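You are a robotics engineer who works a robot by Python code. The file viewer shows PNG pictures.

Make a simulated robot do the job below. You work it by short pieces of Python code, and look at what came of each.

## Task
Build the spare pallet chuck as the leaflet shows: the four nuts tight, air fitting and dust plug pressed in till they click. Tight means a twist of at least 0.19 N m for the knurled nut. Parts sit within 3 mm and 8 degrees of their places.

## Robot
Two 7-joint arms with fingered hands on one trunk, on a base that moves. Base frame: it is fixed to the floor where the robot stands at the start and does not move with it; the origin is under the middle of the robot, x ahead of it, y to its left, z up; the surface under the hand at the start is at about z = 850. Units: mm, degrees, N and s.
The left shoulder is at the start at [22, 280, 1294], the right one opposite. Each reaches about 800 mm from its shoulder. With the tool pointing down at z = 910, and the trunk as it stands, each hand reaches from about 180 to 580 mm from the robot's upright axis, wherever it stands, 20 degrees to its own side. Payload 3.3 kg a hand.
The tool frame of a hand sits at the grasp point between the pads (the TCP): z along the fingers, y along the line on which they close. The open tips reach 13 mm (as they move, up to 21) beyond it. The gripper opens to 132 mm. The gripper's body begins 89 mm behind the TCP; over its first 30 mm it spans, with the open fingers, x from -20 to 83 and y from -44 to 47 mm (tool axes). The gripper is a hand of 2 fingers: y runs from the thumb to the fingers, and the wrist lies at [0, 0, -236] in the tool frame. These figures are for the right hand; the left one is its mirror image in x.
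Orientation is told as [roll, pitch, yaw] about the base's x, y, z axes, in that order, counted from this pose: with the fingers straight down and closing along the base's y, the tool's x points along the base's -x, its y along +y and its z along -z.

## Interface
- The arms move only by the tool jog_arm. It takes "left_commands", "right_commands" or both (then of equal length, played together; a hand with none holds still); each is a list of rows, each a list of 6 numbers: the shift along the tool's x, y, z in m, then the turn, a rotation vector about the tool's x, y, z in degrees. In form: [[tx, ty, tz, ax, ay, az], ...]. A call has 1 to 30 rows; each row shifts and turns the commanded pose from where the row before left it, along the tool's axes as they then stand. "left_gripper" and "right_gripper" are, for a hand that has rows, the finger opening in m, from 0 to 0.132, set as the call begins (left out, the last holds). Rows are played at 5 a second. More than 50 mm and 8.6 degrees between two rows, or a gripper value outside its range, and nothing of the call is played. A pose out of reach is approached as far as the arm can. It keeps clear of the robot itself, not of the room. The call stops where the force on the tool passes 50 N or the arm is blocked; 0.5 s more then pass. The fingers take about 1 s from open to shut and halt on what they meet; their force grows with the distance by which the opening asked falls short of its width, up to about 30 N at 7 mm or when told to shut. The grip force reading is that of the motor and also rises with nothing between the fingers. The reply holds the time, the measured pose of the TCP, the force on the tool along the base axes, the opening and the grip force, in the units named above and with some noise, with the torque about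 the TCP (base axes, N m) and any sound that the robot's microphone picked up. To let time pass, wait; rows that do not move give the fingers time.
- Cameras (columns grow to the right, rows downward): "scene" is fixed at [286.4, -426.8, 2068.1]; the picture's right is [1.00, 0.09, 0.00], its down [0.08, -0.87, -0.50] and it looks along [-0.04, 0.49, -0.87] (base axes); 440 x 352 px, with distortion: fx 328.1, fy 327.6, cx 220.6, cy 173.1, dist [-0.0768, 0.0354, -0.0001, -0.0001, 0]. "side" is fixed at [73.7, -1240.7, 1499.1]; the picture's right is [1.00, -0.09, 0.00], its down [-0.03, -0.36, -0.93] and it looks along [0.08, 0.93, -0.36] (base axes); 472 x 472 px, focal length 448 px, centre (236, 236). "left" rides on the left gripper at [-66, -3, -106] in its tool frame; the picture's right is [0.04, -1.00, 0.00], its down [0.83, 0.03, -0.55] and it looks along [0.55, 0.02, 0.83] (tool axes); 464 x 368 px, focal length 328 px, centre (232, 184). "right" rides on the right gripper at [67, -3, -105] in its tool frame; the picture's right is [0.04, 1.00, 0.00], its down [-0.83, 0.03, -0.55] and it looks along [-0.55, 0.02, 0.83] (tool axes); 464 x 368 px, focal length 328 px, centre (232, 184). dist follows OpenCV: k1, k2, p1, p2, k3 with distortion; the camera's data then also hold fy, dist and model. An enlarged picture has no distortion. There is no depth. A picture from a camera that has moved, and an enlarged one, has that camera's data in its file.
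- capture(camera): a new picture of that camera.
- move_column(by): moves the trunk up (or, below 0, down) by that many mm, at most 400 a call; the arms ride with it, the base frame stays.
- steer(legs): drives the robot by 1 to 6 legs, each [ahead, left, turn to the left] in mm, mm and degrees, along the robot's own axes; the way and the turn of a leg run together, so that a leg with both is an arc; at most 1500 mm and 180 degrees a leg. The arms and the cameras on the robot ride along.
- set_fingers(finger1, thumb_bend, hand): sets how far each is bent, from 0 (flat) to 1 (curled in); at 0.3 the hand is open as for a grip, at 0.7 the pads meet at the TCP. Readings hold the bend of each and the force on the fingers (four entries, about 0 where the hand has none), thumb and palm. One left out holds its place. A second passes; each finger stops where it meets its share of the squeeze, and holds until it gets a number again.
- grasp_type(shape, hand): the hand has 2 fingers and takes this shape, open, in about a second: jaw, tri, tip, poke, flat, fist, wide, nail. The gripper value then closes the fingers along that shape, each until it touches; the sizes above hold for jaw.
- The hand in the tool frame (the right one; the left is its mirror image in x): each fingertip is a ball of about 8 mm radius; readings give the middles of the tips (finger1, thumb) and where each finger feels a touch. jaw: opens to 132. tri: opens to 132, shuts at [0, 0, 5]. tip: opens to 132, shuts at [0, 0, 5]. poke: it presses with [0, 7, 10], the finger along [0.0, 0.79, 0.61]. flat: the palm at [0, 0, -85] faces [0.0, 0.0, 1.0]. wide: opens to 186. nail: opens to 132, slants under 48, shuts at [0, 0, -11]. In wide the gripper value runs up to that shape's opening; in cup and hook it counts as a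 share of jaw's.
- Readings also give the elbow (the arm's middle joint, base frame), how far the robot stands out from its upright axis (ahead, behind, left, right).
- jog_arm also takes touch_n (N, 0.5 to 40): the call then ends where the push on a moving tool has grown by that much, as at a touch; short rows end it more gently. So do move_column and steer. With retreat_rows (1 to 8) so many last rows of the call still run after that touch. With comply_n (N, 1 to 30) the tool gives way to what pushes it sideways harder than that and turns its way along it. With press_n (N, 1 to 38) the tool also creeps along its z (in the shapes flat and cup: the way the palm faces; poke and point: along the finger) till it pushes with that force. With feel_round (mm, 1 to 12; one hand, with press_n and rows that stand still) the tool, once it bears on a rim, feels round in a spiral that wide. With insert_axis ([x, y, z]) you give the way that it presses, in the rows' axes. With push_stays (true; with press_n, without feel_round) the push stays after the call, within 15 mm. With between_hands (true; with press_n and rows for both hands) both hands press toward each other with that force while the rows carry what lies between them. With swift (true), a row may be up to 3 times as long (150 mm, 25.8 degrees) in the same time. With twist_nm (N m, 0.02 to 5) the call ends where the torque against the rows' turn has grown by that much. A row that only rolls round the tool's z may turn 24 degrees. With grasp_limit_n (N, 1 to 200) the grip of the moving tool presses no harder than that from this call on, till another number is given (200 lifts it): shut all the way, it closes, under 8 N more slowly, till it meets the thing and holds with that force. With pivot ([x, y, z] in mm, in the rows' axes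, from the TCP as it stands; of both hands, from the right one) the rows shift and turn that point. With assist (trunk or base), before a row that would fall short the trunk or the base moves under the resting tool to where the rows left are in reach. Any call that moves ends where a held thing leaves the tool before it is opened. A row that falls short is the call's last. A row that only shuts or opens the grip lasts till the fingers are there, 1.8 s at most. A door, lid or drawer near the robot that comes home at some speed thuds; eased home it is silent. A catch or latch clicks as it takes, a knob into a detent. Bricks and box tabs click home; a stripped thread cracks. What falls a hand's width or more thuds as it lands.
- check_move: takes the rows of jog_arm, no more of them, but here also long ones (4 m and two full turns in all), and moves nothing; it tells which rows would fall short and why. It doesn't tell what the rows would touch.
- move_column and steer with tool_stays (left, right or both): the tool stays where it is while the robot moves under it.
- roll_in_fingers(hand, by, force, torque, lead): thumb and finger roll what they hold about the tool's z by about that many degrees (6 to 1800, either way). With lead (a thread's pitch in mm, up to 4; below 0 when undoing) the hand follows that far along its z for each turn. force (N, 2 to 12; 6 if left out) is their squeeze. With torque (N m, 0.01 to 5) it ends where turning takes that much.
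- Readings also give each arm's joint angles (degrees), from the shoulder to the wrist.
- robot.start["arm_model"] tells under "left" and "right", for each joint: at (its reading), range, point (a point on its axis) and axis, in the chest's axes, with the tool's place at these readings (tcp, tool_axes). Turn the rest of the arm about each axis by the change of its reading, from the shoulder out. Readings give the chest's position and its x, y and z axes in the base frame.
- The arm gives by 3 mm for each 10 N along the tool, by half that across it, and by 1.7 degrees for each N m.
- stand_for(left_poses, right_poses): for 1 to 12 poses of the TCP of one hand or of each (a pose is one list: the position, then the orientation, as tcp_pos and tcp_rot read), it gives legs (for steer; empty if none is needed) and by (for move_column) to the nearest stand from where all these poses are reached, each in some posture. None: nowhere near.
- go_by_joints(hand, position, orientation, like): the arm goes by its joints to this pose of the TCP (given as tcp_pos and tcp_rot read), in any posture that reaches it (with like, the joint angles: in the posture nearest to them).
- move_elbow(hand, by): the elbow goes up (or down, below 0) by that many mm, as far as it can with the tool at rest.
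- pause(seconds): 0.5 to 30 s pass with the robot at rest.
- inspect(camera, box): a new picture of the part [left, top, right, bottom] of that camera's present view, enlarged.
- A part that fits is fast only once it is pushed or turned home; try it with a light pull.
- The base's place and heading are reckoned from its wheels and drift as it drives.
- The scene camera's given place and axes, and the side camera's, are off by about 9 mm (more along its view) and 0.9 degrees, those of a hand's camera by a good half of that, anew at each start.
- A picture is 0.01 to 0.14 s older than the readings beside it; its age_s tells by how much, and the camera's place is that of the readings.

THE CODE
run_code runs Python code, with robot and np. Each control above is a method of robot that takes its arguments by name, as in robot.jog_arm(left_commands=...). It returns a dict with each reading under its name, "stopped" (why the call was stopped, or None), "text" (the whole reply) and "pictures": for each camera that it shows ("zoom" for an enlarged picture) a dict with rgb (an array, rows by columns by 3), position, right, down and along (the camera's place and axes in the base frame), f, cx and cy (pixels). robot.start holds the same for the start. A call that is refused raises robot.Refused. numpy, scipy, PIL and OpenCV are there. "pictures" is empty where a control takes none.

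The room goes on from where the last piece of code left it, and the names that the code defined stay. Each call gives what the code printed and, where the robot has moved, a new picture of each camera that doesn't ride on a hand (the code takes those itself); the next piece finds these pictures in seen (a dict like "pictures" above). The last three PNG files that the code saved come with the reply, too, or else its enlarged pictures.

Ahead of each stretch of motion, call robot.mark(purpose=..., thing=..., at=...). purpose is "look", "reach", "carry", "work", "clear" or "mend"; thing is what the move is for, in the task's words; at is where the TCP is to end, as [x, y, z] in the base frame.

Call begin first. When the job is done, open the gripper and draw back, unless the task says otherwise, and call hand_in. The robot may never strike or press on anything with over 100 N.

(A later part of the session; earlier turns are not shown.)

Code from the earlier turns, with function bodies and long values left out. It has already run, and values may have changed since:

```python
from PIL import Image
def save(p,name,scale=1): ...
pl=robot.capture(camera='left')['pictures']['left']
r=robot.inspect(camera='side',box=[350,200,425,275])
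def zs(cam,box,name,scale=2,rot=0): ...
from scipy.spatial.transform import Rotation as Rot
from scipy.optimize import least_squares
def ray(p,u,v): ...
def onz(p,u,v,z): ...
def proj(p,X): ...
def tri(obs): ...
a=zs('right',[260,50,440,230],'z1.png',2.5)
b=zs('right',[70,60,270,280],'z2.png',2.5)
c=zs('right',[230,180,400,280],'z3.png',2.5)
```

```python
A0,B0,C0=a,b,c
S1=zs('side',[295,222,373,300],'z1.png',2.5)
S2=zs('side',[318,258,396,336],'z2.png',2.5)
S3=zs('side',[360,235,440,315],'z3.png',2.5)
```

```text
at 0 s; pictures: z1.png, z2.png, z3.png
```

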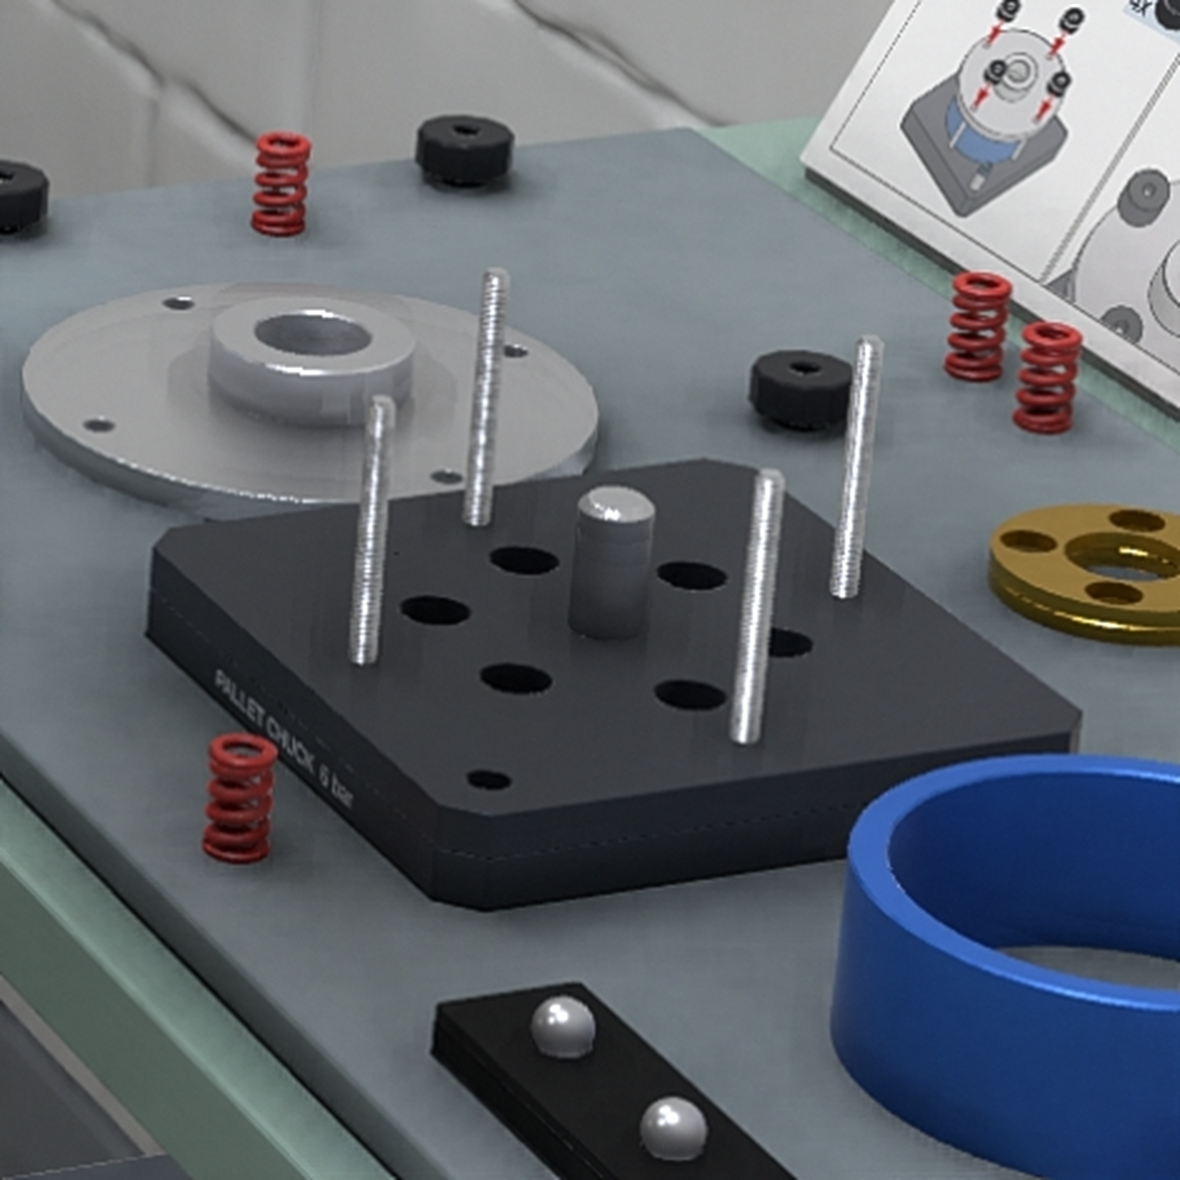

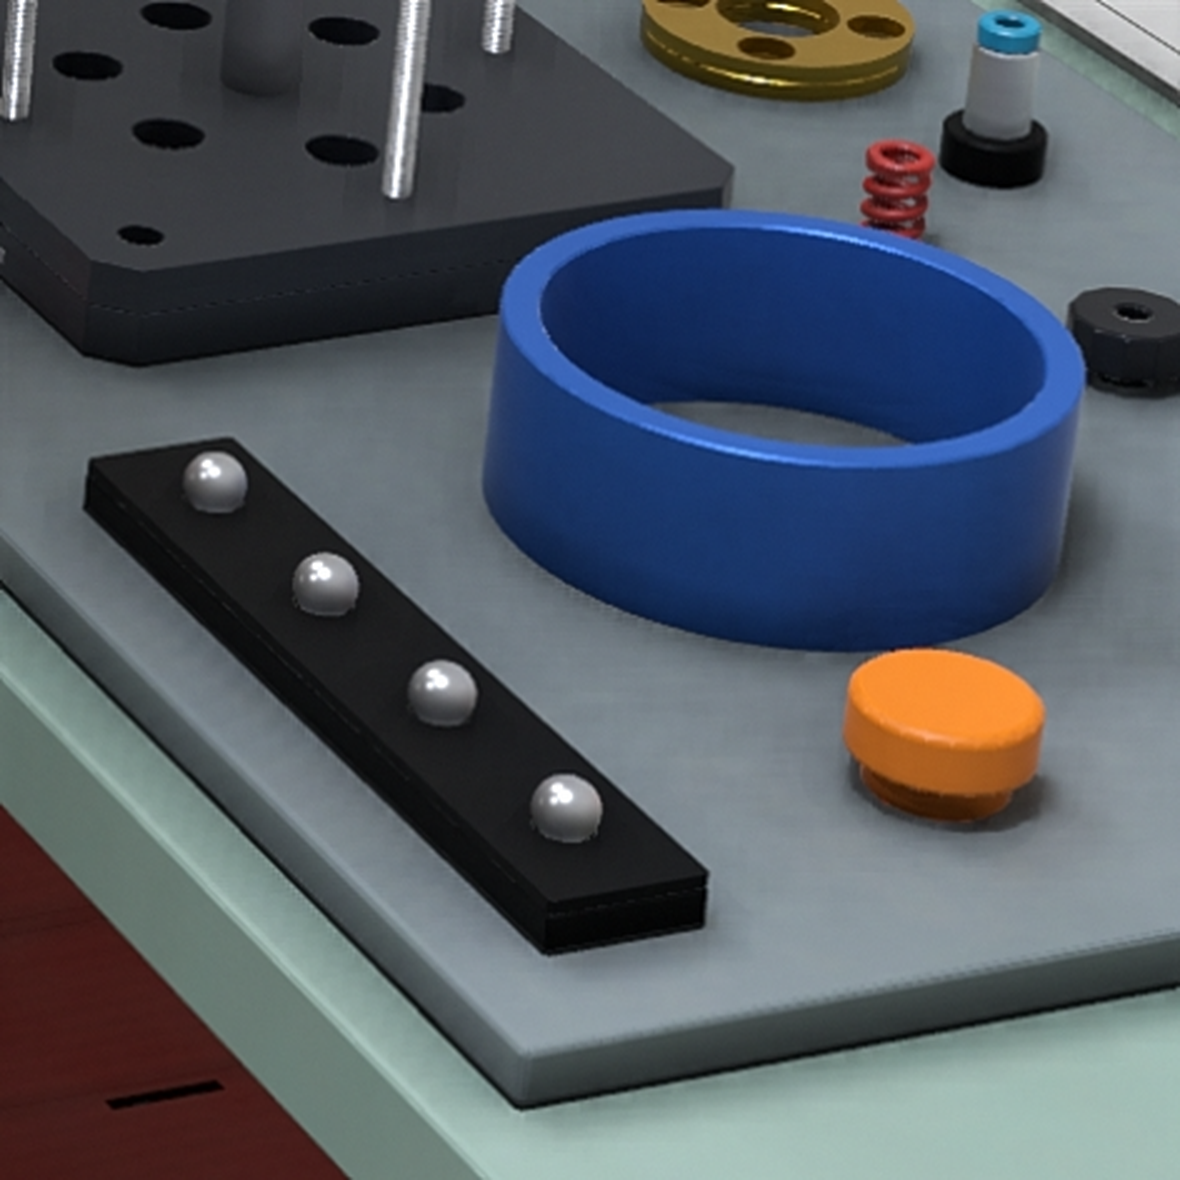

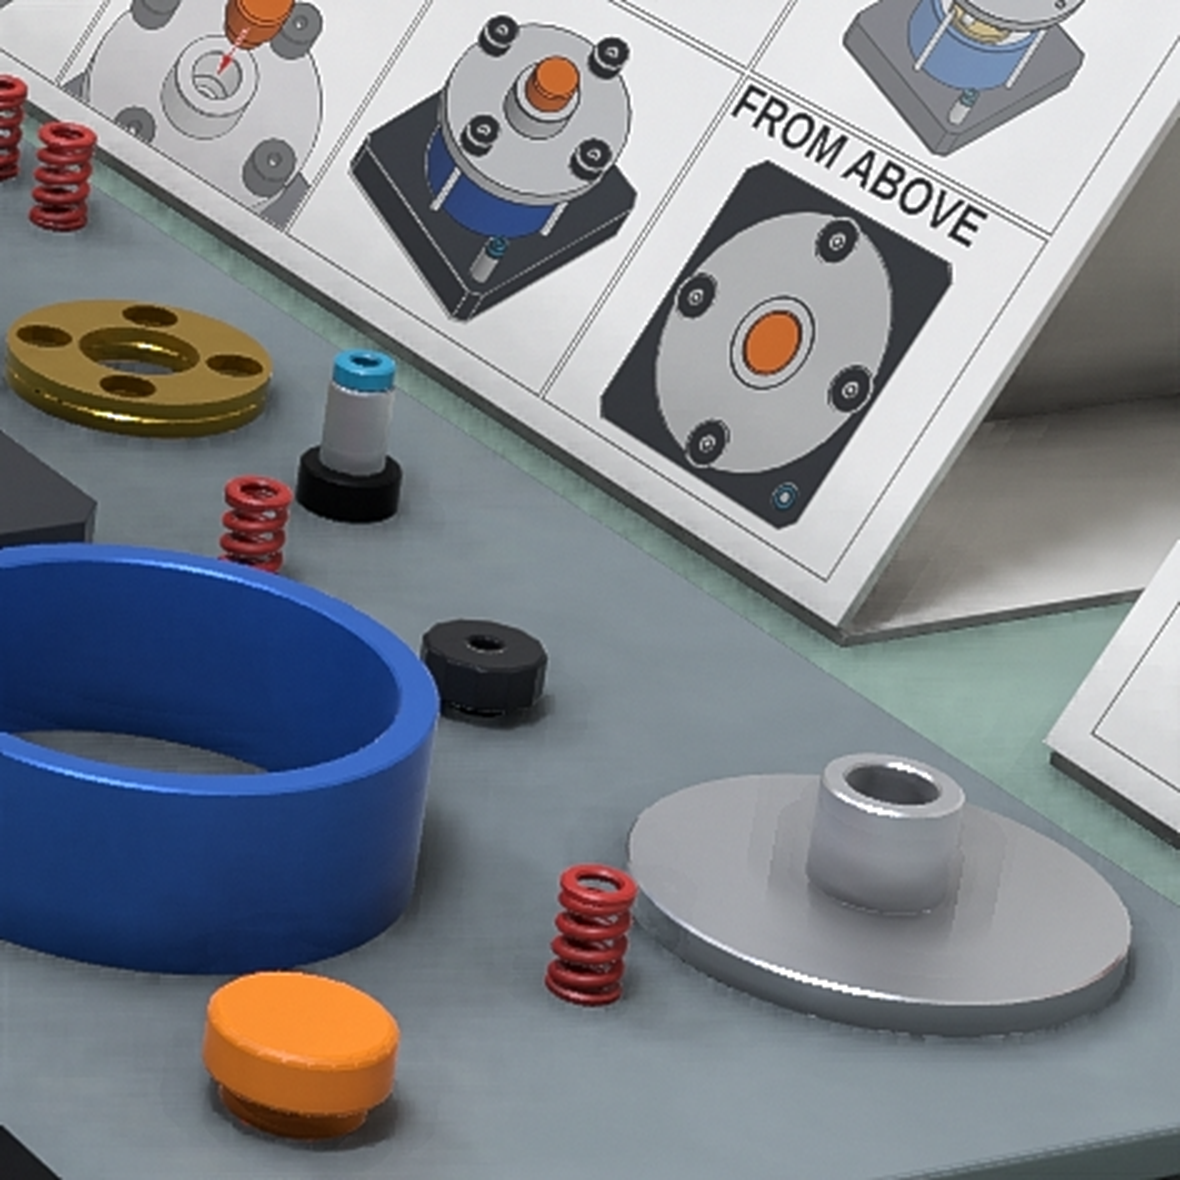

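```python
T1=zs('scene',[250,150,340,222],'z1.png',2.5)
T2=zs('scene',[255,195,345,267],'z2.png',2.5)
T3=zs('scene',[260,245,360,325],'z3.png',2.5)
```

```text
at 0 s; pictures: z1.png, z2.png, z3.png
```

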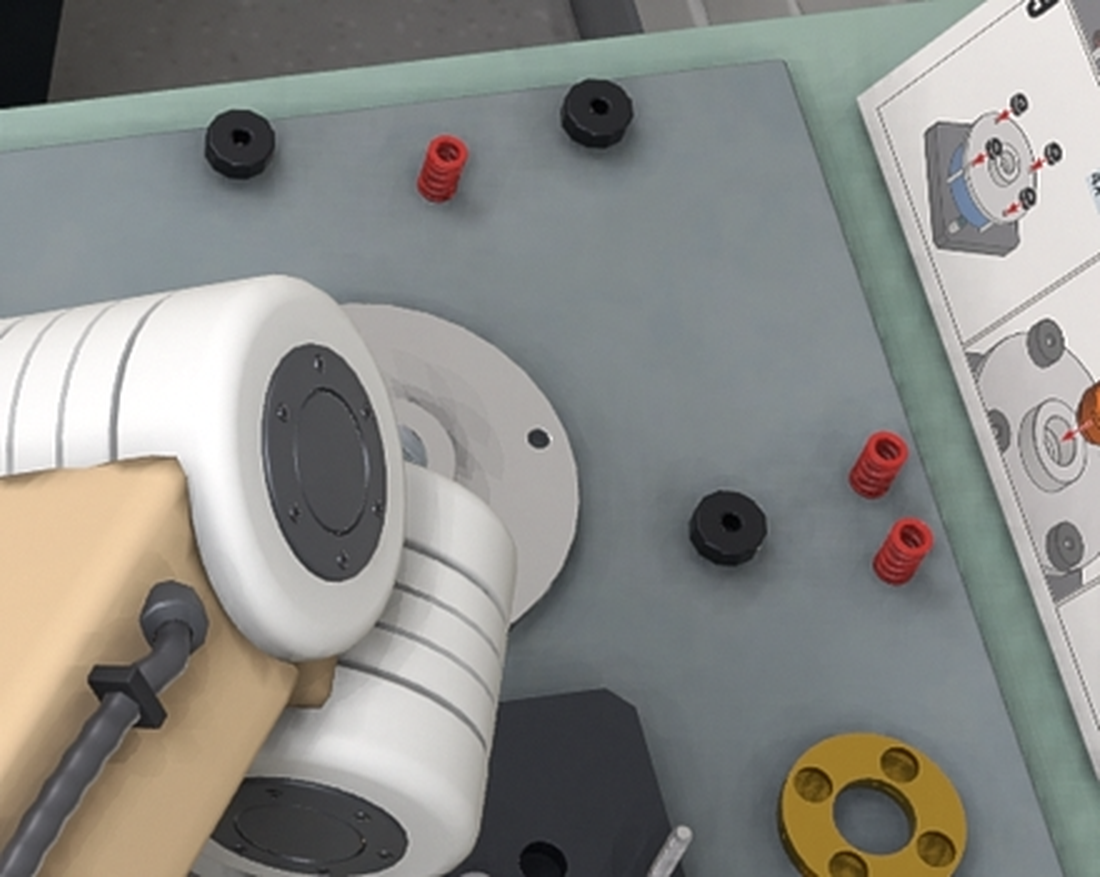

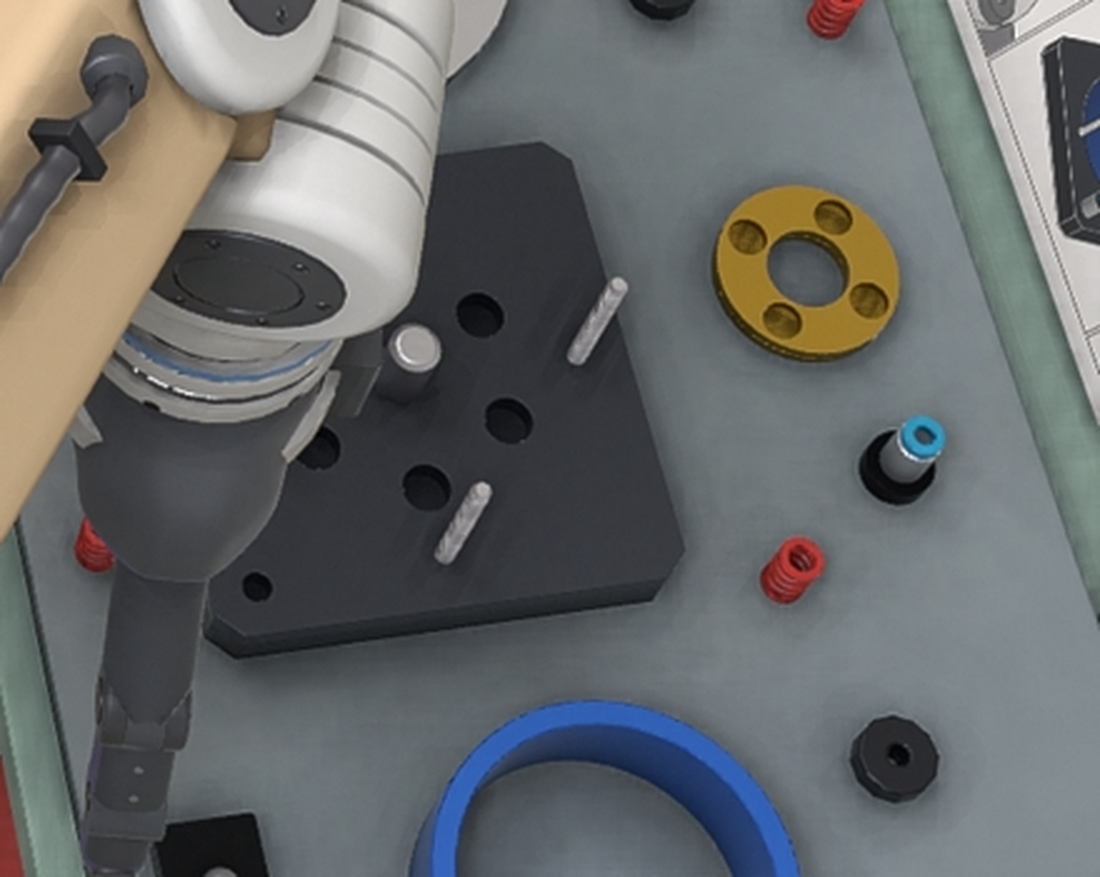

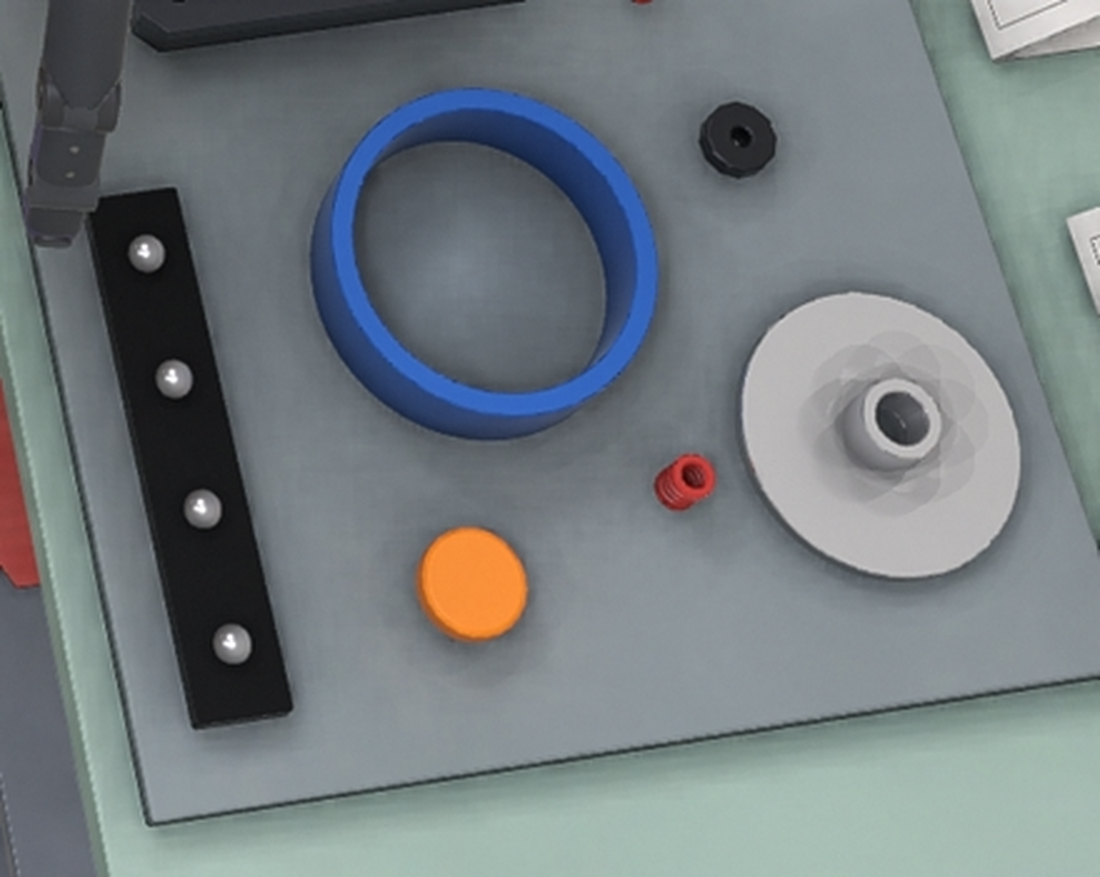

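```python
OBS=[]  # (camname, pic, shotid, name, u, v, sigma_px)
def add(cam,p,shot,d,scale=2.5,sig=0.6):
    for k,(u,v) in d.items(): OBS.append((cam,p,shot,k,u/scale,v/scale,sig))
add('right',A0,'r0',dict(fh=(294,327),pa=(486,411),pb=(646,385),pc=(719,492),pd=(638,613),pe=(491,636),pf=(414,540),sN=(657,398),sR=(369,691),sF=(637,858),post=(601,576),sp1=(399,114),cv1=(1004,494)))
add('right',B0,'r0',dict(b1=(767,168),b2=(619,196),b3=(475,222),b4=(333,248),plug=(451,489),sp3=(587,683),pis=(657,838),n1=(923,735),sp2=(1096,699)))
add('right',C0,'r0',dict(n1=(151,499),sp2=(434,437),fit=(598,613),cg1=(812,421),cg2=(955,391),cg3=(963,494),cg4=(824,521),sR=(538,154),sF=(897,380)))
add('side',S1,None,dict(fh=(489,780),pa=(516,678),pb=(435,610),pc=(524,560),pd=(692,575),pf=(689,694),sN=(382,400),sR=(769,474),sF=(870,339),sL=(496,272),post=(616,501),sp1=(243,746),cv1=(446,477),cv2=(515,351),sp6=(283,142),sp5=(982,283),sp4=(1052,334),n2=(803,368),n3=(466,130),n4=(5,176),b1=(563,1027),b2=(673,1129)))
add('side',S2,None,dict(b1=(215,482),b2=(326,584),b3=(442,692),b4=(566,807),plug=(946,697),sp2=(901,156),fit=(1009,22)))
add('side',S3,None,dict(sp2=(258,490),fit=(364,360),n1=(484,643),sp3=(599,881),pis=(893,783),cg2=(42,336),cg3=(148,316),cg4=(235,365),cg1=(128,386),plug=(303,1020)))
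add('scene',T1,None,dict(n4=(241,137),n3=(598,106),n2=(731,522),sp6=(447,152),sp5=(886,449),sp4=(912,536),cv2=(538,438),sF=(681,833)))
add('scene',T2,None,dict(pd=(480,315),pe=(508,420),pf=(426,487),fh=(257,586),post=(415,347),sF=(619,286),sR=(482,490),cg2=(746,236),cg3=(833,217),cg4=(868,299),cg1=(782,320),fit=(923,437),sp2=(803,556),n1=(898,754)))
add('scene',T3,None,dict(b1=(146,253),b2=(174,379),b3=(202,509),b4=(232,644),plug=(474,582),sp3=(693,474),pis=(902,418),n1=(740,136)))
def camcorr(p,c,sh=None):
    # c: 6 params in the camera's own axes (shift mm, rotvec deg); sh: 6 params in base axes for the shot
    Rm=np.array([p['right'],p['down'],p['along']],float).T
    U,_,Vt=np.linalg.svd(Rm); Rm=U@Vt
    pos=np.array(p['position'],float)+Rm@c[:3]
    Rm=Rm@Rot.from_rotvec(np.radians(c[3:6])).as_matrix()
    if sh is not None:
        pos=pos+sh[:3]; Rm=Rot.from_rotvec(np.radians(sh[3:6])).as_matrix()@Rm
    q=dict(p); q['position']=pos; q['right'],q['down'],q['along']=Rm.T
    return q
CAMS=['scene','side','right','left']
CAL={c:np.zeros(6) for c in CAMS}; SH={}; PT={}
FIX=[]  # (name, xyz, sig xyz)
LEVEL=[['fh','pa','pb','pc','pd','pe','pf'],['sN','sR','sF','sL'],['b1','b2','b3','b4'],['sp1','sp2','sp3','sp4','sp5','sp6'],['n1','n2','n3','n4'],['cg1','cg2','cg3','cg4'],['cv1','cv2']]
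def bundle(verbose=True):
    global CAL,SH,PT
    names=sorted({o[3] for o in OBS}); shots=sorted({o[2] for o in OBS if o[2]})
    x0=[CAL[c] for c in CAMS]+[SH.get(s,np.zeros(6)) for s in shots]
    for n in names:
        if n in PT: x0.append(PT[n])
        else:
            ob=[(o[1],o[4],o[5]) for o in OBS if o[3]==n]
            if len({tuple(np.round(o[0]['position'])) for o in ob})>1: x0.append(tri(ob)[0])
            else: x0.append(onz(*ob[0],900))
    x0=np.concatenate(x0); n0=24+6*len(shots)
    groups={}
    for i,o in enumerate(OBS): groups.setdefault(id(o[1]),[]).append(o)
    def res(x,det=False):
        cal={c:x[6*i:6*i+6] for i,c in enumerate(CAMS)}
        sh={s:x[24+6*i:30+6*i] for i,s in enumerate(shots)}
        P={n:x[n0+3*i:n0+3*i+3] for i,n in enumerate(names)}
        r=[];dd=[]
        for g in groups.values():
            q=camcorr(g[0][1],cal[g[0][0]],sh.get(g[0][2]))
            uv=np.atleast_2d(proj(q,[P[o[3]] for o in g]))
            e=(uv-np.array([[o[4],o[5]] for o in g]))/np.array([[o[6]] for o in g]); r.append(e.ravel())
            if det: dd+=[(o[0],o[2],o[3],np.round(ee,1)) for o,ee in zip(g,e) if np.abs(ee).max()>2]
        for c in CAMS:
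            s=np.array([5,5,8,.5,.5,.5]) if c in('scene','side') else np.array([3,3,4,.3,.3,.3])
            r.append(cal[c]/s)
        for s in shots: r.append(sh[s]/np.array([.3,.3,.3,.08,.08,.08]))
        for L in LEVEL:
            z=np.array([P[n][2] for n in L if n in P])
            if len(z)>1: r.append((z-z.mean())/0.1)
        for n,X,s in FIX:
            if n in P: r.append((P[n]-np.array(X))/np.array(s))
        if det: return cal,sh,P,dd
        return np.concatenate(r)
    s=least_squares(res,x0,loss='soft_l1',f_scale=2)
    CAL,SH,PT,dd=res(s.x,True)
    cov=np.linalg.pinv(s.jac.T@s.jac); sd=np.sqrt(np.diag(cov))
    if verbose:
        print('rms',np.sqrt(np.mean(s.fun**2)),'outliers',dd)
        for i,c in enumerate(CAMS): print(c,np.round(CAL[c],2),np.round(sd[6*i:6*i+6],2))
        for k in SH: print(k,np.round(SH[k],2))
        for i,n in enumerate(names): print(n,np.round(PT[n],1),np.round(sd[n0+3*i:n0+3*i+3],1))
np.set_printoptions(suppress=True,linewidth=160)
bundle()
```

```text
rms 0.3832444479985281 outliers []
scene [ 0.59 -2.61  7.41  0.46  0.45  0.26] [3.76 3.84 5.52 0.2  0.21 0.21]
side [ 5.21  3.77 -4.62 -0.41 -0.08 -0.35] [4.12 3.5  6.9  0.07 0.19 0.11]
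right [-0.03 -0.66 -4.06 -0.06 -0.28  0.17] [2.79 2.67 3.68 0.16 0.2  0.18]
left [ 0.  0.  0.  0.  0. -0.] [3.  3.  4.  0.3 0.3 0.3]
r0 [-0.02 -0.    0.01 -0.01 -0.   -0.02]
b1 [ 456.2 -116.2  878.1] [3.5 3.2 4.5]
b2 [ 465.5 -157.1  878.1] [3.5 3.1 4.5]
b3 [ 474.7 -198.   878.1] [3.5 3.1 4.5]
b4 [ 483.9 -239.   878.1] [3.5 3.1 4.5]
cg1 [638.7  82.7 873.2] [4.4 4.1 4.6]
cg2 [629.  111.3 873.2] [4.4 4.2 4.6]
cg3 [657.9 120.8 873.2] [4.6 4.3 4.6]
cg4 [667.4  92.2 873.2] [4.6 4.2 4.6]
cv1 [508.3 159.2 871.9] [4.1 4.4 4.7]
cv2 [544.9 232.5 871.9] [4.3 4.8 4.7]
fh [466.4 -24.7 885.7] [3.6 3.4 4.5]
fit [672.2  36.6 899.2] [4.5 3.9 4.5]
n1 [662.2 -58.9 878.3] [4.3 3.6 4.6]
n2 [606.3 202.4 878.3] [4.5 4.7 4.6]
n3 [568.9 365.6 878.3] [4.7 5.6 4.6]
n4 [442.3 341.6 878.3] [4.2 5.4 4.6]
pa [485.2  22.4 885.8] [3.7 3.6 4.5]
pb [477.3  57.6 885.7] [3.8 3.8 4.5]
pc [503.8  81.9 885.7] [3.9 3.9 4.5]
pd [538.1  71.2 885.8] [4.  3.9 4.5]
pe [545.9  36.1 885.7] [4.  3.7 4.5]
pf [519.4  11.9 885.8] [3.8 3.6 4.5]
pis [ 702.1 -153.7  894.2] [4.4 3.4 4.5]
plug [ 561.8 -214.2  882.6] [3.8 3.2 4.5]
post [511.3  46.5 915.2] [3.8 3.7 4.4]
sF [568.   59.4 945.6] [4.  3.8 4.3]
sL [498.5 103.1 945.6] [3.9 4.  4.3]
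sN [455.   34.2 945.6] [3.6 3.6 4.3]
sR [524.1  -9.6 945.6] [3.8 3.4 4.3]
sp1 [418.7  -9.7 887.5] [3.5 3.4 4.5]
sp2 [634.8  -2.  887.4] [4.3 3.7 4.5]
sp3 [ 634.5 -175.7  887.5] [4.1 3.3 4.5]
sp4 [664.  197.3 887.5] [4.7 4.7 4.5]
sp5 [658.1 229.7 887.5] [4.7 4.9 4.5]
sp6 [512.8 335.9 887.5] [4.4 5.3 4.5]
at 0 s; pictures: none, as the robot has not moved
```

```python
U1=zs('side',[90,220,350,472],'z1.png',2.2)
U2=zs('scene',[60,130,300,340],'z2.png',2.2)
for l,r in [([[664,197,880,0,0,12],[569,366,880,0,0,12],[512,47,960,0,0,12]],[[702,-154,885,0,0,12],[672,37,885,0,0,12],[419,-10,880,0,0,12],[512,47,1000,0,0,12]])]:
    print(robot.stand_for(left_poses=l,right_poses=r))
print(robot.stand_for(right_poses=[[672,37,885,0,0,12],[419,-10,880,0,0,12],[512,47,1000,0,0,12]]))
```

```text
{'stopped': None, 'text': 'legs: None\nby: None', 'legs': None, 'by': None, 'pictures': {}}
{'stopped': None, 'text': 'legs: [[75.0, 0.0, 0.0], [0.0, 0.0, 60.0]]\nby: 0.0', 'legs': [[75.0, 0.0, 0.0], [0.0, 0.0, 60.0]], 'by': 0.0, 'pictures': {}}
at 0 s; pictures: scene, side, z1.png, z2.png
```

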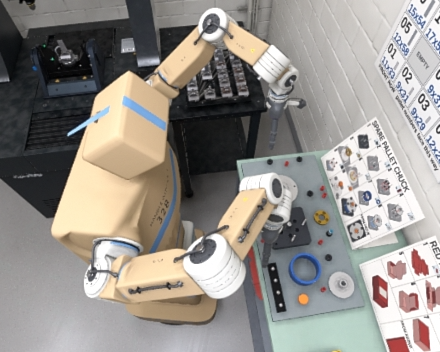

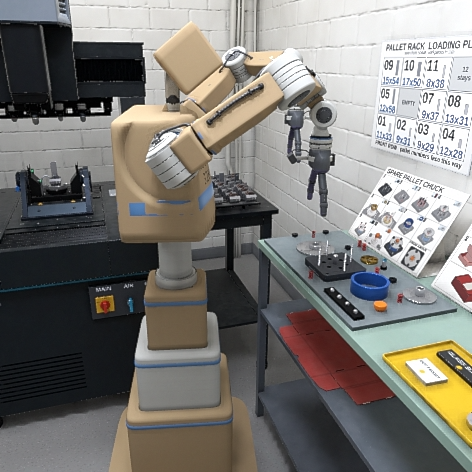

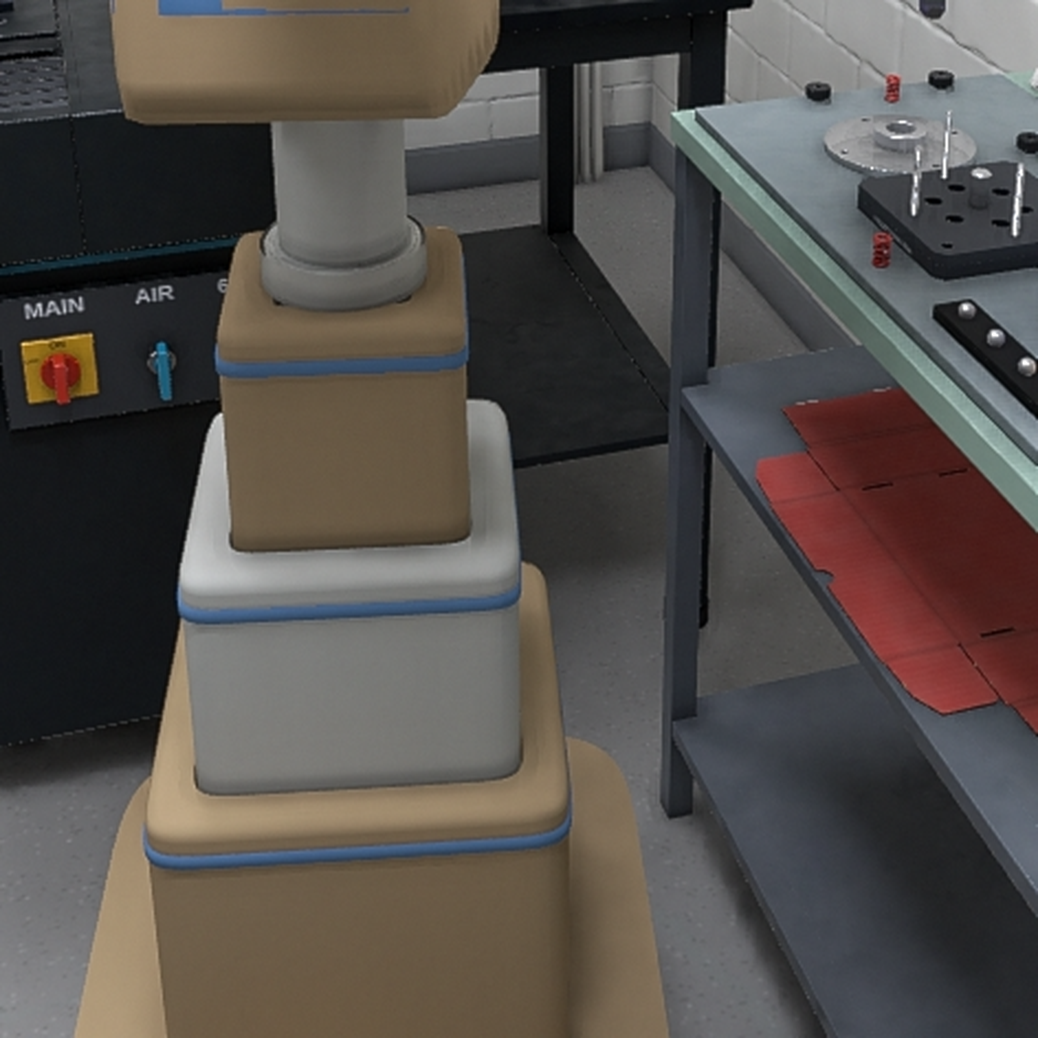

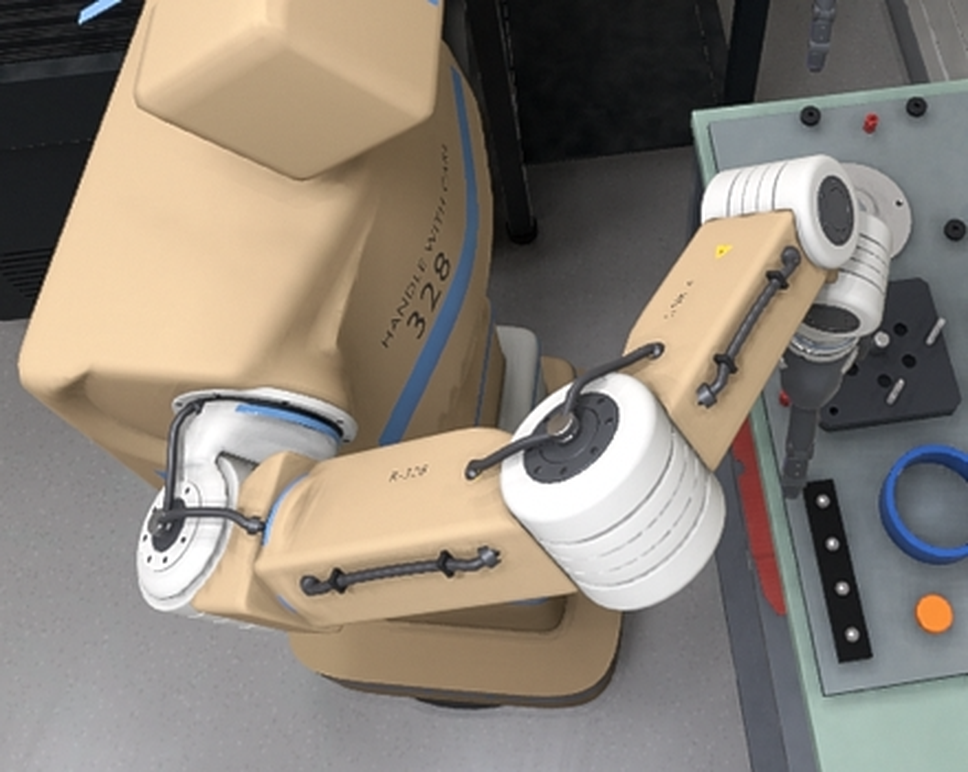

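```python
def cc(p,cam): return camcorr(p,CAL[cam])
u1=cc(U1,'side');u2=cc(U2,'scene')
s=2.2
print('table corner',tri([(u1,672/s,112/s),(u2,692/s,110/s)]), 'mat corner',tri([(u1,696/s,109/s),(u2,709/s,123/s)]))
t3=cc(T3,'scene');s2=cc(S2,'side');s3=cc(S3,'side');s1=cc(S1,'side');t1=cc(T1,'scene');t2=cc(T2,'scene');b0=cc(B0,'right');a0=cc(A0,'right');c0=cc(C0,'right')
print('mat corner R',tri([(t3,150/2.5,821/2.5),(s2,525/2.5,1056/2.5),(b0,153/2.5,143/2.5)]))
print('mat far L corner',tri([(t1,785/2.5,61/2.5),(s1,690/2.5,128/2.5)]))
print('table edge', onz(t3,108/2.5,875/2.5,856),onz(t3,2/2.5,370/2.5,856))
print('leg foot',onz(u1,668/s,817/s,0),onz(u1,692/s,814/s,0))
for z in (100,150,200): print('shelf',z,onz(u1,675/s,725/s,z),onz(u1,840/s,1030/s,z))
for z in (100,200,250,300): print('base',z,onz(u2,612/s,670/s,z),onz(u2,622/s,620/s,z),onz(u2,570/s,360/s,z),onz(u1,615/s,765/s,z),onz(u1,668/s,1030/s,z),onz(u2,300/s,640/s,z))
print('black table leg',onz(u2,522/s,238/s,0))
lp=pl
print('left cam base', [ (z,onz(lp,484/2,345/2,z).round(),onz(lp,782/2,125/2,z).round(),onz(lp,480/2,200/2,z).round()) for z in (200,250,300)])
print('leaflet corners',tri([(t1,858/2.5,97/2.5),(s1,801/2.5,162/2.5)]),tri([(c0,287/2.5,735/2.5),(s3,840/2.5,632/2.5)]))
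z1=cc(robot.inspect(camera='scene',box=[315,115,425,255])['pictures']['zoom'],'scene'); z2=cc(robot.inspect(camera='side',box=[345,160,470,285])['pictures']['zoom'],'side')
print('leaflet top L',tri([(z1,251,5),(z2,135,24)]))
```

```text
table corner (array([300.43689865, 352.45786107, 851.21990404]), [0.32, 0.32]) mat corner (array([320.95918464, 328.08193453, 863.3745238 ]), [0.52, 0.52])
mat corner R (array([ 460.58551846, -291.38231285,  861.90923664]), [0.87, 0.22, 0.7])
mat far L corner (array([640.69013083, 400.46613647, 863.94403592]), [0.25, 0.25])
table edge [ 447.30304427 -308.05405993  856.        ] [ 410.23293027 -154.06652779  856.        ]
leg foot [313.22051086 329.56327401  -0.        ] [340.96568928 332.04167044   0.        ]
shelf 100 [323.22462194 363.33890847 100.        ] [421.71344667 -50.996162   100.        ]
shelf 150 [314.46359731 305.72011247 150.        ] [409.42797961 -93.78789403 150.        ]
shelf 200 [305.70257269 248.10131646 200.        ] [ 397.14251255 -136.57962606  200.        ]
base 100 [ 242.92933834 -202.04355837  100.        ] [ 252.0756364 -128.3782515  100.       ] [123.64455539 293.20287254 100.        ] [249.33650913 305.36639643 100.        ] [264.02644996 -38.67301992 100.        ] [-246.97231727 -198.68803321  100.        ]
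base 200 [ 245.14690535 -213.1897513   200.        ] [ 253.82725815 -143.27721969  200.        ] [131.93891758 256.82704804 200.        ] [237.10266189 194.27792047 200.        ] [ 250.74123773 -125.13845622  200.        ] [-219.79740073 -210.00516864  200.        ]
base 250 [ 246.25568886 -218.76284777  250.        ] [ 254.70306902 -150.72670378  250.        ] [136.08609868 238.63913579 250.        ] [230.98573827 138.73368249 250.        ] [ 244.09863162 -168.37117437  250.        ] [-206.20994246 -215.66373636  250.        ]
base 300 [ 247.36447237 -224.33594423  300.        ] [ 255.57887989 -158.17618787  300.        ] [140.23327978 220.45122354 300.        ] [224.86881464  83.18944451 300.        ] [ 237.4560255  -211.60389252  300.        ] [-192.62248419 -221.32230407  300.        ]
black table leg [ -5.55913192 571.44284123   0.        ]
left cam base [(200, array([-203.,  253.,  200.]), array([ 195., -239.,  200.]), array([ 90., 253., 200.])), (250, array([-173.,  254.,  250.]), array([ 207., -216.,  250.]), array([108., 254., 250.])), (300, array([-142.,  255.,  300.]), array([ 220., -193.,  300.]), array([125., 255., 300.]))]
leaflet corners (array([668.5350147 , 391.677572  , 856.88142001]), [0.02, 0.02]) (array([762.24798526, -16.37226392, 855.50186908]), [0.54, 0.54])
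leaflet top L (array([ 798.67852938,  423.78782679, 1119.90326328]), [13.98, 13.98])
at 0 s; pictures: 028_zoom.png, 029_zoom.png
```

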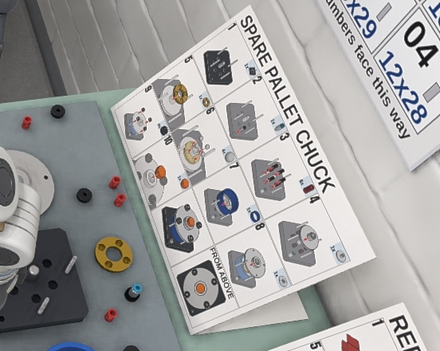

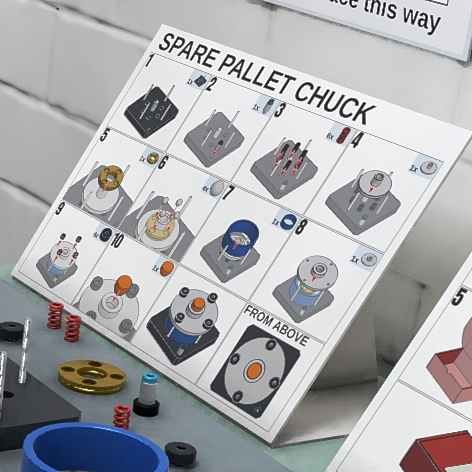

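```python
AM=robot.start['arm_model']
def rodr(a,t):
    K=np.array([[0,-a[2],a[1]],[a[2],0,-a[0]],[-a[1],a[0],0]]); return np.eye(3)+np.sin(t)*K+(1-np.cos(t))*K@K
_M={h:dict(at=np.array(AM[h]['at']),rng=np.array(AM[h]['range']),pt=np.array(AM[h]['point']),ax=np.array(AM[h]['axis'])/np.linalg.norm(AM[h]['axis'],axis=1)[:,None],tcp=np.array(AM[h]['tcp']),R=np.array(AM[h]['tool_axes']).T) for h in AM}
def fk(h,q):
    m=_M[h];R=np.eye(3);t=np.zeros(3);pts=[];axs=[]
    for i in range(7):
        pts.append(R@m['pt'][i]+t);axs.append(R@m['ax'][i])
        Ri=rodr(m['ax'][i],np.radians(q[i]-m['at'][i])); t=R@(m['pt'][i]-Ri@m['pt'][i])+t; R=R@Ri
    return R@m['tcp']+t,R@m['R'],np.array(pts),np.array(axs)
R0=np.diag([-1.,1,-1])
def rpy2R(r): return Rot.from_euler('xyz',r,degrees=True).as_matrix()@R0
def R2rpy(R): return Rot.from_matrix(R@R0.T).as_euler('xyz',degrees=True)
def ik(h,p,R,q0,it=60):
    m=_M[h];q=np.array(q0,float);mid=m['rng'].mean(1);half=(m['rng'][:,1]-m['rng'][:,0])/2
    for k in range(it):
        pp,RR,pts,axs=fk(h,q)
        e=np.r_[(p-pp)/300,Rot.from_matrix(R@RR.T).as_rotvec()]
        J=np.vstack([np.cross(axs,pp-pts).T/300,axs.T])
        Jp=J.T@np.linalg.inv(J@J.T+1e-3*np.eye(6))
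        g=-((q-mid)/half)**5*0.3*(k<it-12)
        dq=Jp@e+(np.eye(7)-Jp@J)@g
        dq*=min(1,0.3/max(np.abs(dq).max(),1e-9))
        q=np.clip(q+np.degrees(dq),m['rng'][:,0],m['rng'][:,1])
    pp,RR,pts,axs=fk(h,q)
    err=np.linalg.norm(p-pp)+np.degrees(np.linalg.norm(Rot.from_matrix(R@RR.T).as_rotvec()))
    return q,err,np.minimum(q-m['rng'][:,0],m['rng'][:,1]-q),pts
TH=12.6
def Rz(a): return Rot.from_euler('z',a,degrees=True).as_matrix()
TG={'fit':(672,37,885),'fh':(466,-25,905),'sp1':(419,-10,885),'sp2':(635,-2,885),'sp3':(635,-176,885),'sp5':(658,230,885),'sp4':(664,197,885),'sp6':(513,336,885),'pis':(702,-154,890),'cage':(648,102,875),'b1':(456,-116,875),'b4':(484,-239,875),'ctr':(511,47,905),'ctrH':(511,47,1010),'cov':(490,214,885),'n1':(662,-59,875),'n3':(569,366,875),'n4':(442,342,875),'sN':(455,34,945),'sF':(568,59,945),'plug':(562,-214,880)}
def study(hand,h,u0,v0,dz,yaw,q0=None):
    B=Rz(TH)@np.array([u0,v0,0])+[0,0,1293+dz]; Rb=Rz(TH+h); out=[]
    for k,p in TG.items():
        pc=Rb.T@(np.array(p)-B); Rc=Rb.T@rpy2R([0,0,TH+yaw])
        q,err,mg,pts=ik(hand,pc,Rc,_M[hand]['at'] if q0 is None else q0)
        out.append((k,err,mg[:6].min(),int(mg[:6].argmin())+1,q.round(),(Rb@pts[3]+B).round()))
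    return out
for h,u0,v0,dz in [(45,20,60,0),(45,20,60,-100),(60,25,40,0),(60,25,40,80)]:
    print(h,u0,v0,dz)
    for o in study('right',h,u0,v0,dz,0): print('  ',o[0],round(o[1],1),round(o[2]),o[3],o[4],o[5])
```

```text
45 20 60 0
   fit 0.0 14 5 [ 77.  67. -99.  66. -70.   3.  45.] [ 541. -100. 1259.]
   fh 0.0 10 4 [ 54.  89. -80. 134. -71. -18.  87.] [ 513. -207. 1279.]
   sp1 0.0 4 4 [ 60.  80. -93. 140. -71. -28. 100.] [ 526. -169. 1253.]
   sp2 0.0 15 5 [ 70.  78. -91.  85. -69.  -2.  51.] [ 531. -157. 1264.]
   sp3 0.0 35 5 [ 42. 101. -84.  87. -49.  10.  36.] [ 489. -245. 1315.]
   sp5 0.0 3 3 [  83.   21. -144.   23.  -52.   46.   67.] [ 474.  106. 1237.]
   sp4 0.0 20 5 [  82.   29. -125.   27.  -64.   30.   52.] [ 494.   81. 1243.]
   sp6 0.0 16 5 [  83.    8. -118.   30.  -68.   21.   73.] [ 421.  159. 1246.]
   pis 0.0 19 5 [ 56.  87. -84.  58. -65.  12.  19.] [ 517. -196. 1271.]
   cage 0.0 15 5 [  78.   58. -101.   65.  -69.    3.   53.] [ 541.  -52. 1252.]
   b1 0.0 11 4 [ 31. 104. -87. 133. -38. -23.  62.] [ 484. -248. 1332.]
   b4 0.0 26 4 [  41.  117. -113.  118.  -20.   -6.   36.] [ 437. -289. 1369.]
   ctr 0.0 10 5 [ 79.  76. -99. 118. -74. -11.  86.] [ 536. -141. 1271.]
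   ctrH 13.3 0 5 [ 121.   77. -120.  127.  -84.    5.   94.] [ 532. -153. 1328.]
   cov 0.0 15 5 [  85.   41. -108.   90.  -69.   -4.   94.] [ 523.   31. 1265.]
   n1 0.0 19 5 [ 61.  83. -85.  76. -65.   2.  39.] [ 524. -179. 1264.]
   n3 182.6 0 3 [  81.    5. -147.   13.   -5.   68.  126.] [ 412.  160. 1226.]
   n4 0.0 14 5 [  82.   11. -108.   51.  -70.    6.   87.] [ 431.  151. 1245.]
   sN 0.0 4 5 [  93.   76. -107.  137.  -80.  -10.  105.] [ 536. -143. 1291.]
   sF 0.0 6 5 [  94.   75. -107.  106.  -78.   -2.   76.] [ 538. -134. 1294.]
   plug 0.0 36 2 [ 41. 111. -98. 105. -33.   4.  39.] [ 460. -272. 1350.]
45 20 60 -100
   fit 0.0 2 5 [ 106.   70. -115.   74.  -82.    8.   49.] [ 541. -114. 1216.]
   fh 26.6 0 4 [ 38.  96. -36. 144. -84.   5.  98.] [ 503. -223. 1218.]
   sp1 62.9 0 4 [ 101.   85. -102.  144.  -84.   -1.  115.] [ 522. -186. 1197.]
   sp2 17.0 0 5 [ 106.   82. -109.   91.  -84.    2.   54.] [ 528. -171. 1203.]
   sp3 0.0 31 2 [ 21. 116. -61.  97. -50.  20.  41.] [ 469. -242. 1298.]
   sp5 0.0 11 3 [  97.   25. -136.   32.  -71.   39.   55.] [ 488.   97. 1208.]
   sp4 0.0 8 5 [  98.   35. -123.   41.  -76.   25.   52.] [ 512.   57. 1215.]
   sp6 0.0 11 5 [  99.   14. -121.   49.  -73.   25.   81.] [ 446.  141. 1225.]
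   pis 43.7 0 5 [ 67.  91. -66.  59. -84.  -0.  12.] [ 510. -212. 1196.]
   cage 0.0 6 5 [ 103.   61. -116.   75.  -78.   10.   59.] [ 543.  -67. 1218.]
   b1 12.5 0 4 [ 28. 123. -67. 144. -47.  -8.  71.] [ 441. -261. 1319.]
   b4 0.0 11 2 [ 42. 136. -95. 128. -39.   4.  37.] [ 369. -304. 1334.]
   ctr 11.4 0 5 [ 118.   77. -119.  127.  -84.    4.   94.] [ 532. -152. 1224.]
   ctrH 11.7 0 3 [ 162.   66. -147.  127.  -84.   26.   94.] [ 505. -160. 1313.]
   cov 0.0 11 5 [ 106.   42. -117.  100.  -73.    9.  101.] [ 523.   22. 1245.]
   n1 21.5 0 5 [ 87.  88. -89.  82. -84.   0.  39.] [ 518. -197. 1192.]
   n3 127.9 0 3 [  95.    2. -147.   24.  -40.   66.   97.] [ 404.  175. 1197.]
   n4 0.0 13 5 [  99.   14. -117.   66.  -71.   18.   98.] [ 444.  142. 1230.]
   sN 19.6 0 4 [ 137.   75. -126.  144.  -84.   15.  112.] [ 527. -156. 1253.]
   sF 10.5 0 5 [ 134.   71. -133.  111.  -84.   12.   80.] [ 530. -140. 1259.]
   plug 0.0 21 2 [ 38. 126. -81. 113. -46.  12.  40.] [ 418. -284. 1313.]
60 25 40 0
   fit 0.0 25 5 [ 47.  94. -79.  88. -59.   4.  55.] [ 570. -104. 1292.]
   fh 0.0 1 4 [ 30. 110. -86. 143. -38. -27.  81.] [ 549. -143. 1356.]
   sp1 26.8 0 4 [ 23.  97. -81. 144. -45. -40.  94.] [ 568. -112. 1302.]
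   sp2 0.0 36 5 [ 41. 103. -83. 102. -48.   2.  60.] [ 559. -133. 1323.]
   sp3 0.0 27 2 [  60.  120. -118.   95.  -36.   11.   36.] [ 506. -215. 1344.]
   sp5 0.0 14 5 [  79.   60. -101.   59.  -70.    6.   61.] [ 565.   64. 1257.]
   sp4 0.0 14 5 [ 78.  66. -99.  65. -70.   4.  60.] [ 574.   31. 1259.]
   sp6 0.0 14 5 [  84.   41. -106.   70.  -70.    2.   90.] [ 522.  148. 1260.]
   pis 0.0 37 3 [  52.  109. -110.   77.  -36.   22.   37.] [ 541. -169. 1330.]
   cage 0.0 19 5 [ 58.  85. -84.  87. -65.  -2.  62.] [ 577.  -64. 1267.]
   b1 0.0 8 4 [  29.  113. -121.  136.   -1.  -26.   49.] [ 537. -163. 1365.]
   b4 0.0 5 3 [  59.  136. -142.  117.  -15.   -4.   25.] [ 439. -263. 1375.]
   ctr 0.0 13 4 [ 40.  99. -74. 131. -60. -16.  90.] [ 566. -117. 1311.]
   ctrH 0.0 2 4 [ 15. 122. -39. 142. -53.   4.  98.] [ 529. -116. 1433.]
   cov 0.0 13 5 [  80.   63. -103.  108.  -71.  -11.  104.] [ 570.   45. 1261.]
   n1 0.0 42 2 [ 40. 105. -93.  94. -38.   9.  52.] [ 554. -144. 1331.]
   n3 0.0 15 5 [  80.   28. -110.   32.  -69.   16.   68.] [ 475.  194. 1239.]
   n4 0.0 15 5 [  82.   36. -106.   80.  -69.   -2.  104.] [ 505.  167. 1254.]
   sN 41.2 0 4 [ 24. 102. -53. 144. -66. -18. 108.] [ 565. -112. 1336.]
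   sF 0.0 20 5 [ 32. 103. -56. 122. -64.  -2.  82.] [ 561. -121. 1339.]
   plug 0.0 16 2 [  61.  131. -128.  107.  -28.    3.   31.] [ 466. -248. 1360.]
60 25 40 80
   fit 0.0 38 5 [ 35.  84. -80.  76. -46.   5.  54.] [ 573.  -74. 1328.]
   fh 0.0 15 4 [ 13.  95. -84. 129. -23. -32.  73.] [ 569. -109. 1372.]
   sp1 0.0 13 4 [  9.  85. -80. 131. -27. -43.  78.] [ 567.  -98. 1322.]
   sp2 0.0 49 5 [ 26.  91. -82.  90. -35.   1.  60.] [ 571.  -99. 1355.]
   sp3 0.0 13 3 [ 113.  129. -134.   75.  -61.   -8.   10.] [ 472. -237. 1289.]
   sp5 0.0 22 5 [ 64.  50. -93.  39. -62.   7.  52.] [ 539.   93. 1280.]
   sp4 0.0 23 5 [ 61.  57. -90.  49. -61.   4.  53.] [ 555.   56. 1285.]
   sp6 0.0 19 5 [ 68.  35. -95.  53. -65.  -4.  78.] [ 496.  156. 1276.]
   pis 0.0 8 5 [ 144.  124. -127.   42.  -76.  -26.  -16.] [ 509. -169. 1246.]
   cage 0.0 31 5 [ 43.  75. -81.  74. -53.  -1.  58.] [ 572.  -38. 1303.]
   b1 0.0 23 4 [-12.  92. -90. 121.  13. -29.  54.] [ 566. -116. 1357.]
   b4 0.0 0 3 [  91.  146. -147.  102.  -35.  -11.   11.] [ 387. -299. 1346.]
   ctr 0.0 25 4 [ 31.  89. -80. 119. -45. -22.  81.] [ 572.  -91. 1346.]
   ctrH 0.0 9 4 [ 35. 102. -64. 135. -63. -12.  93.] [ 562. -122. 1409.]
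   cov 0.0 21 5 [ 59.  59. -91.  95. -63. -18.  92.] [ 556.   49. 1283.]
   n1 0.0 55 2 [ 17.  92. -85.  82. -23.   9.  56.] [ 569. -105. 1357.]
   n3 0.0 2 3 [  70.   17. -145.   19.  -38.   43.   93.] [ 434.  200. 1257.]
   n4 0.0 18 5 [ 66.  31. -95.  63. -66. -10.  91.] [ 482.  166. 1267.]
   sN 0.0 8 4 [ 33.  91. -80. 136. -54. -31.  95.] [ 572.  -96. 1357.]
   sF 0.0 30 5 [ 42.  93. -80. 112. -54. -11.  76.] [ 571. -102. 1369.]
   plug 0.0 8 2 [ 100.  139. -137.   91.  -50.   -8.   12.] [ 425. -278. 1317.]
at 0 s; pictures: none, as the robot has not moved
```

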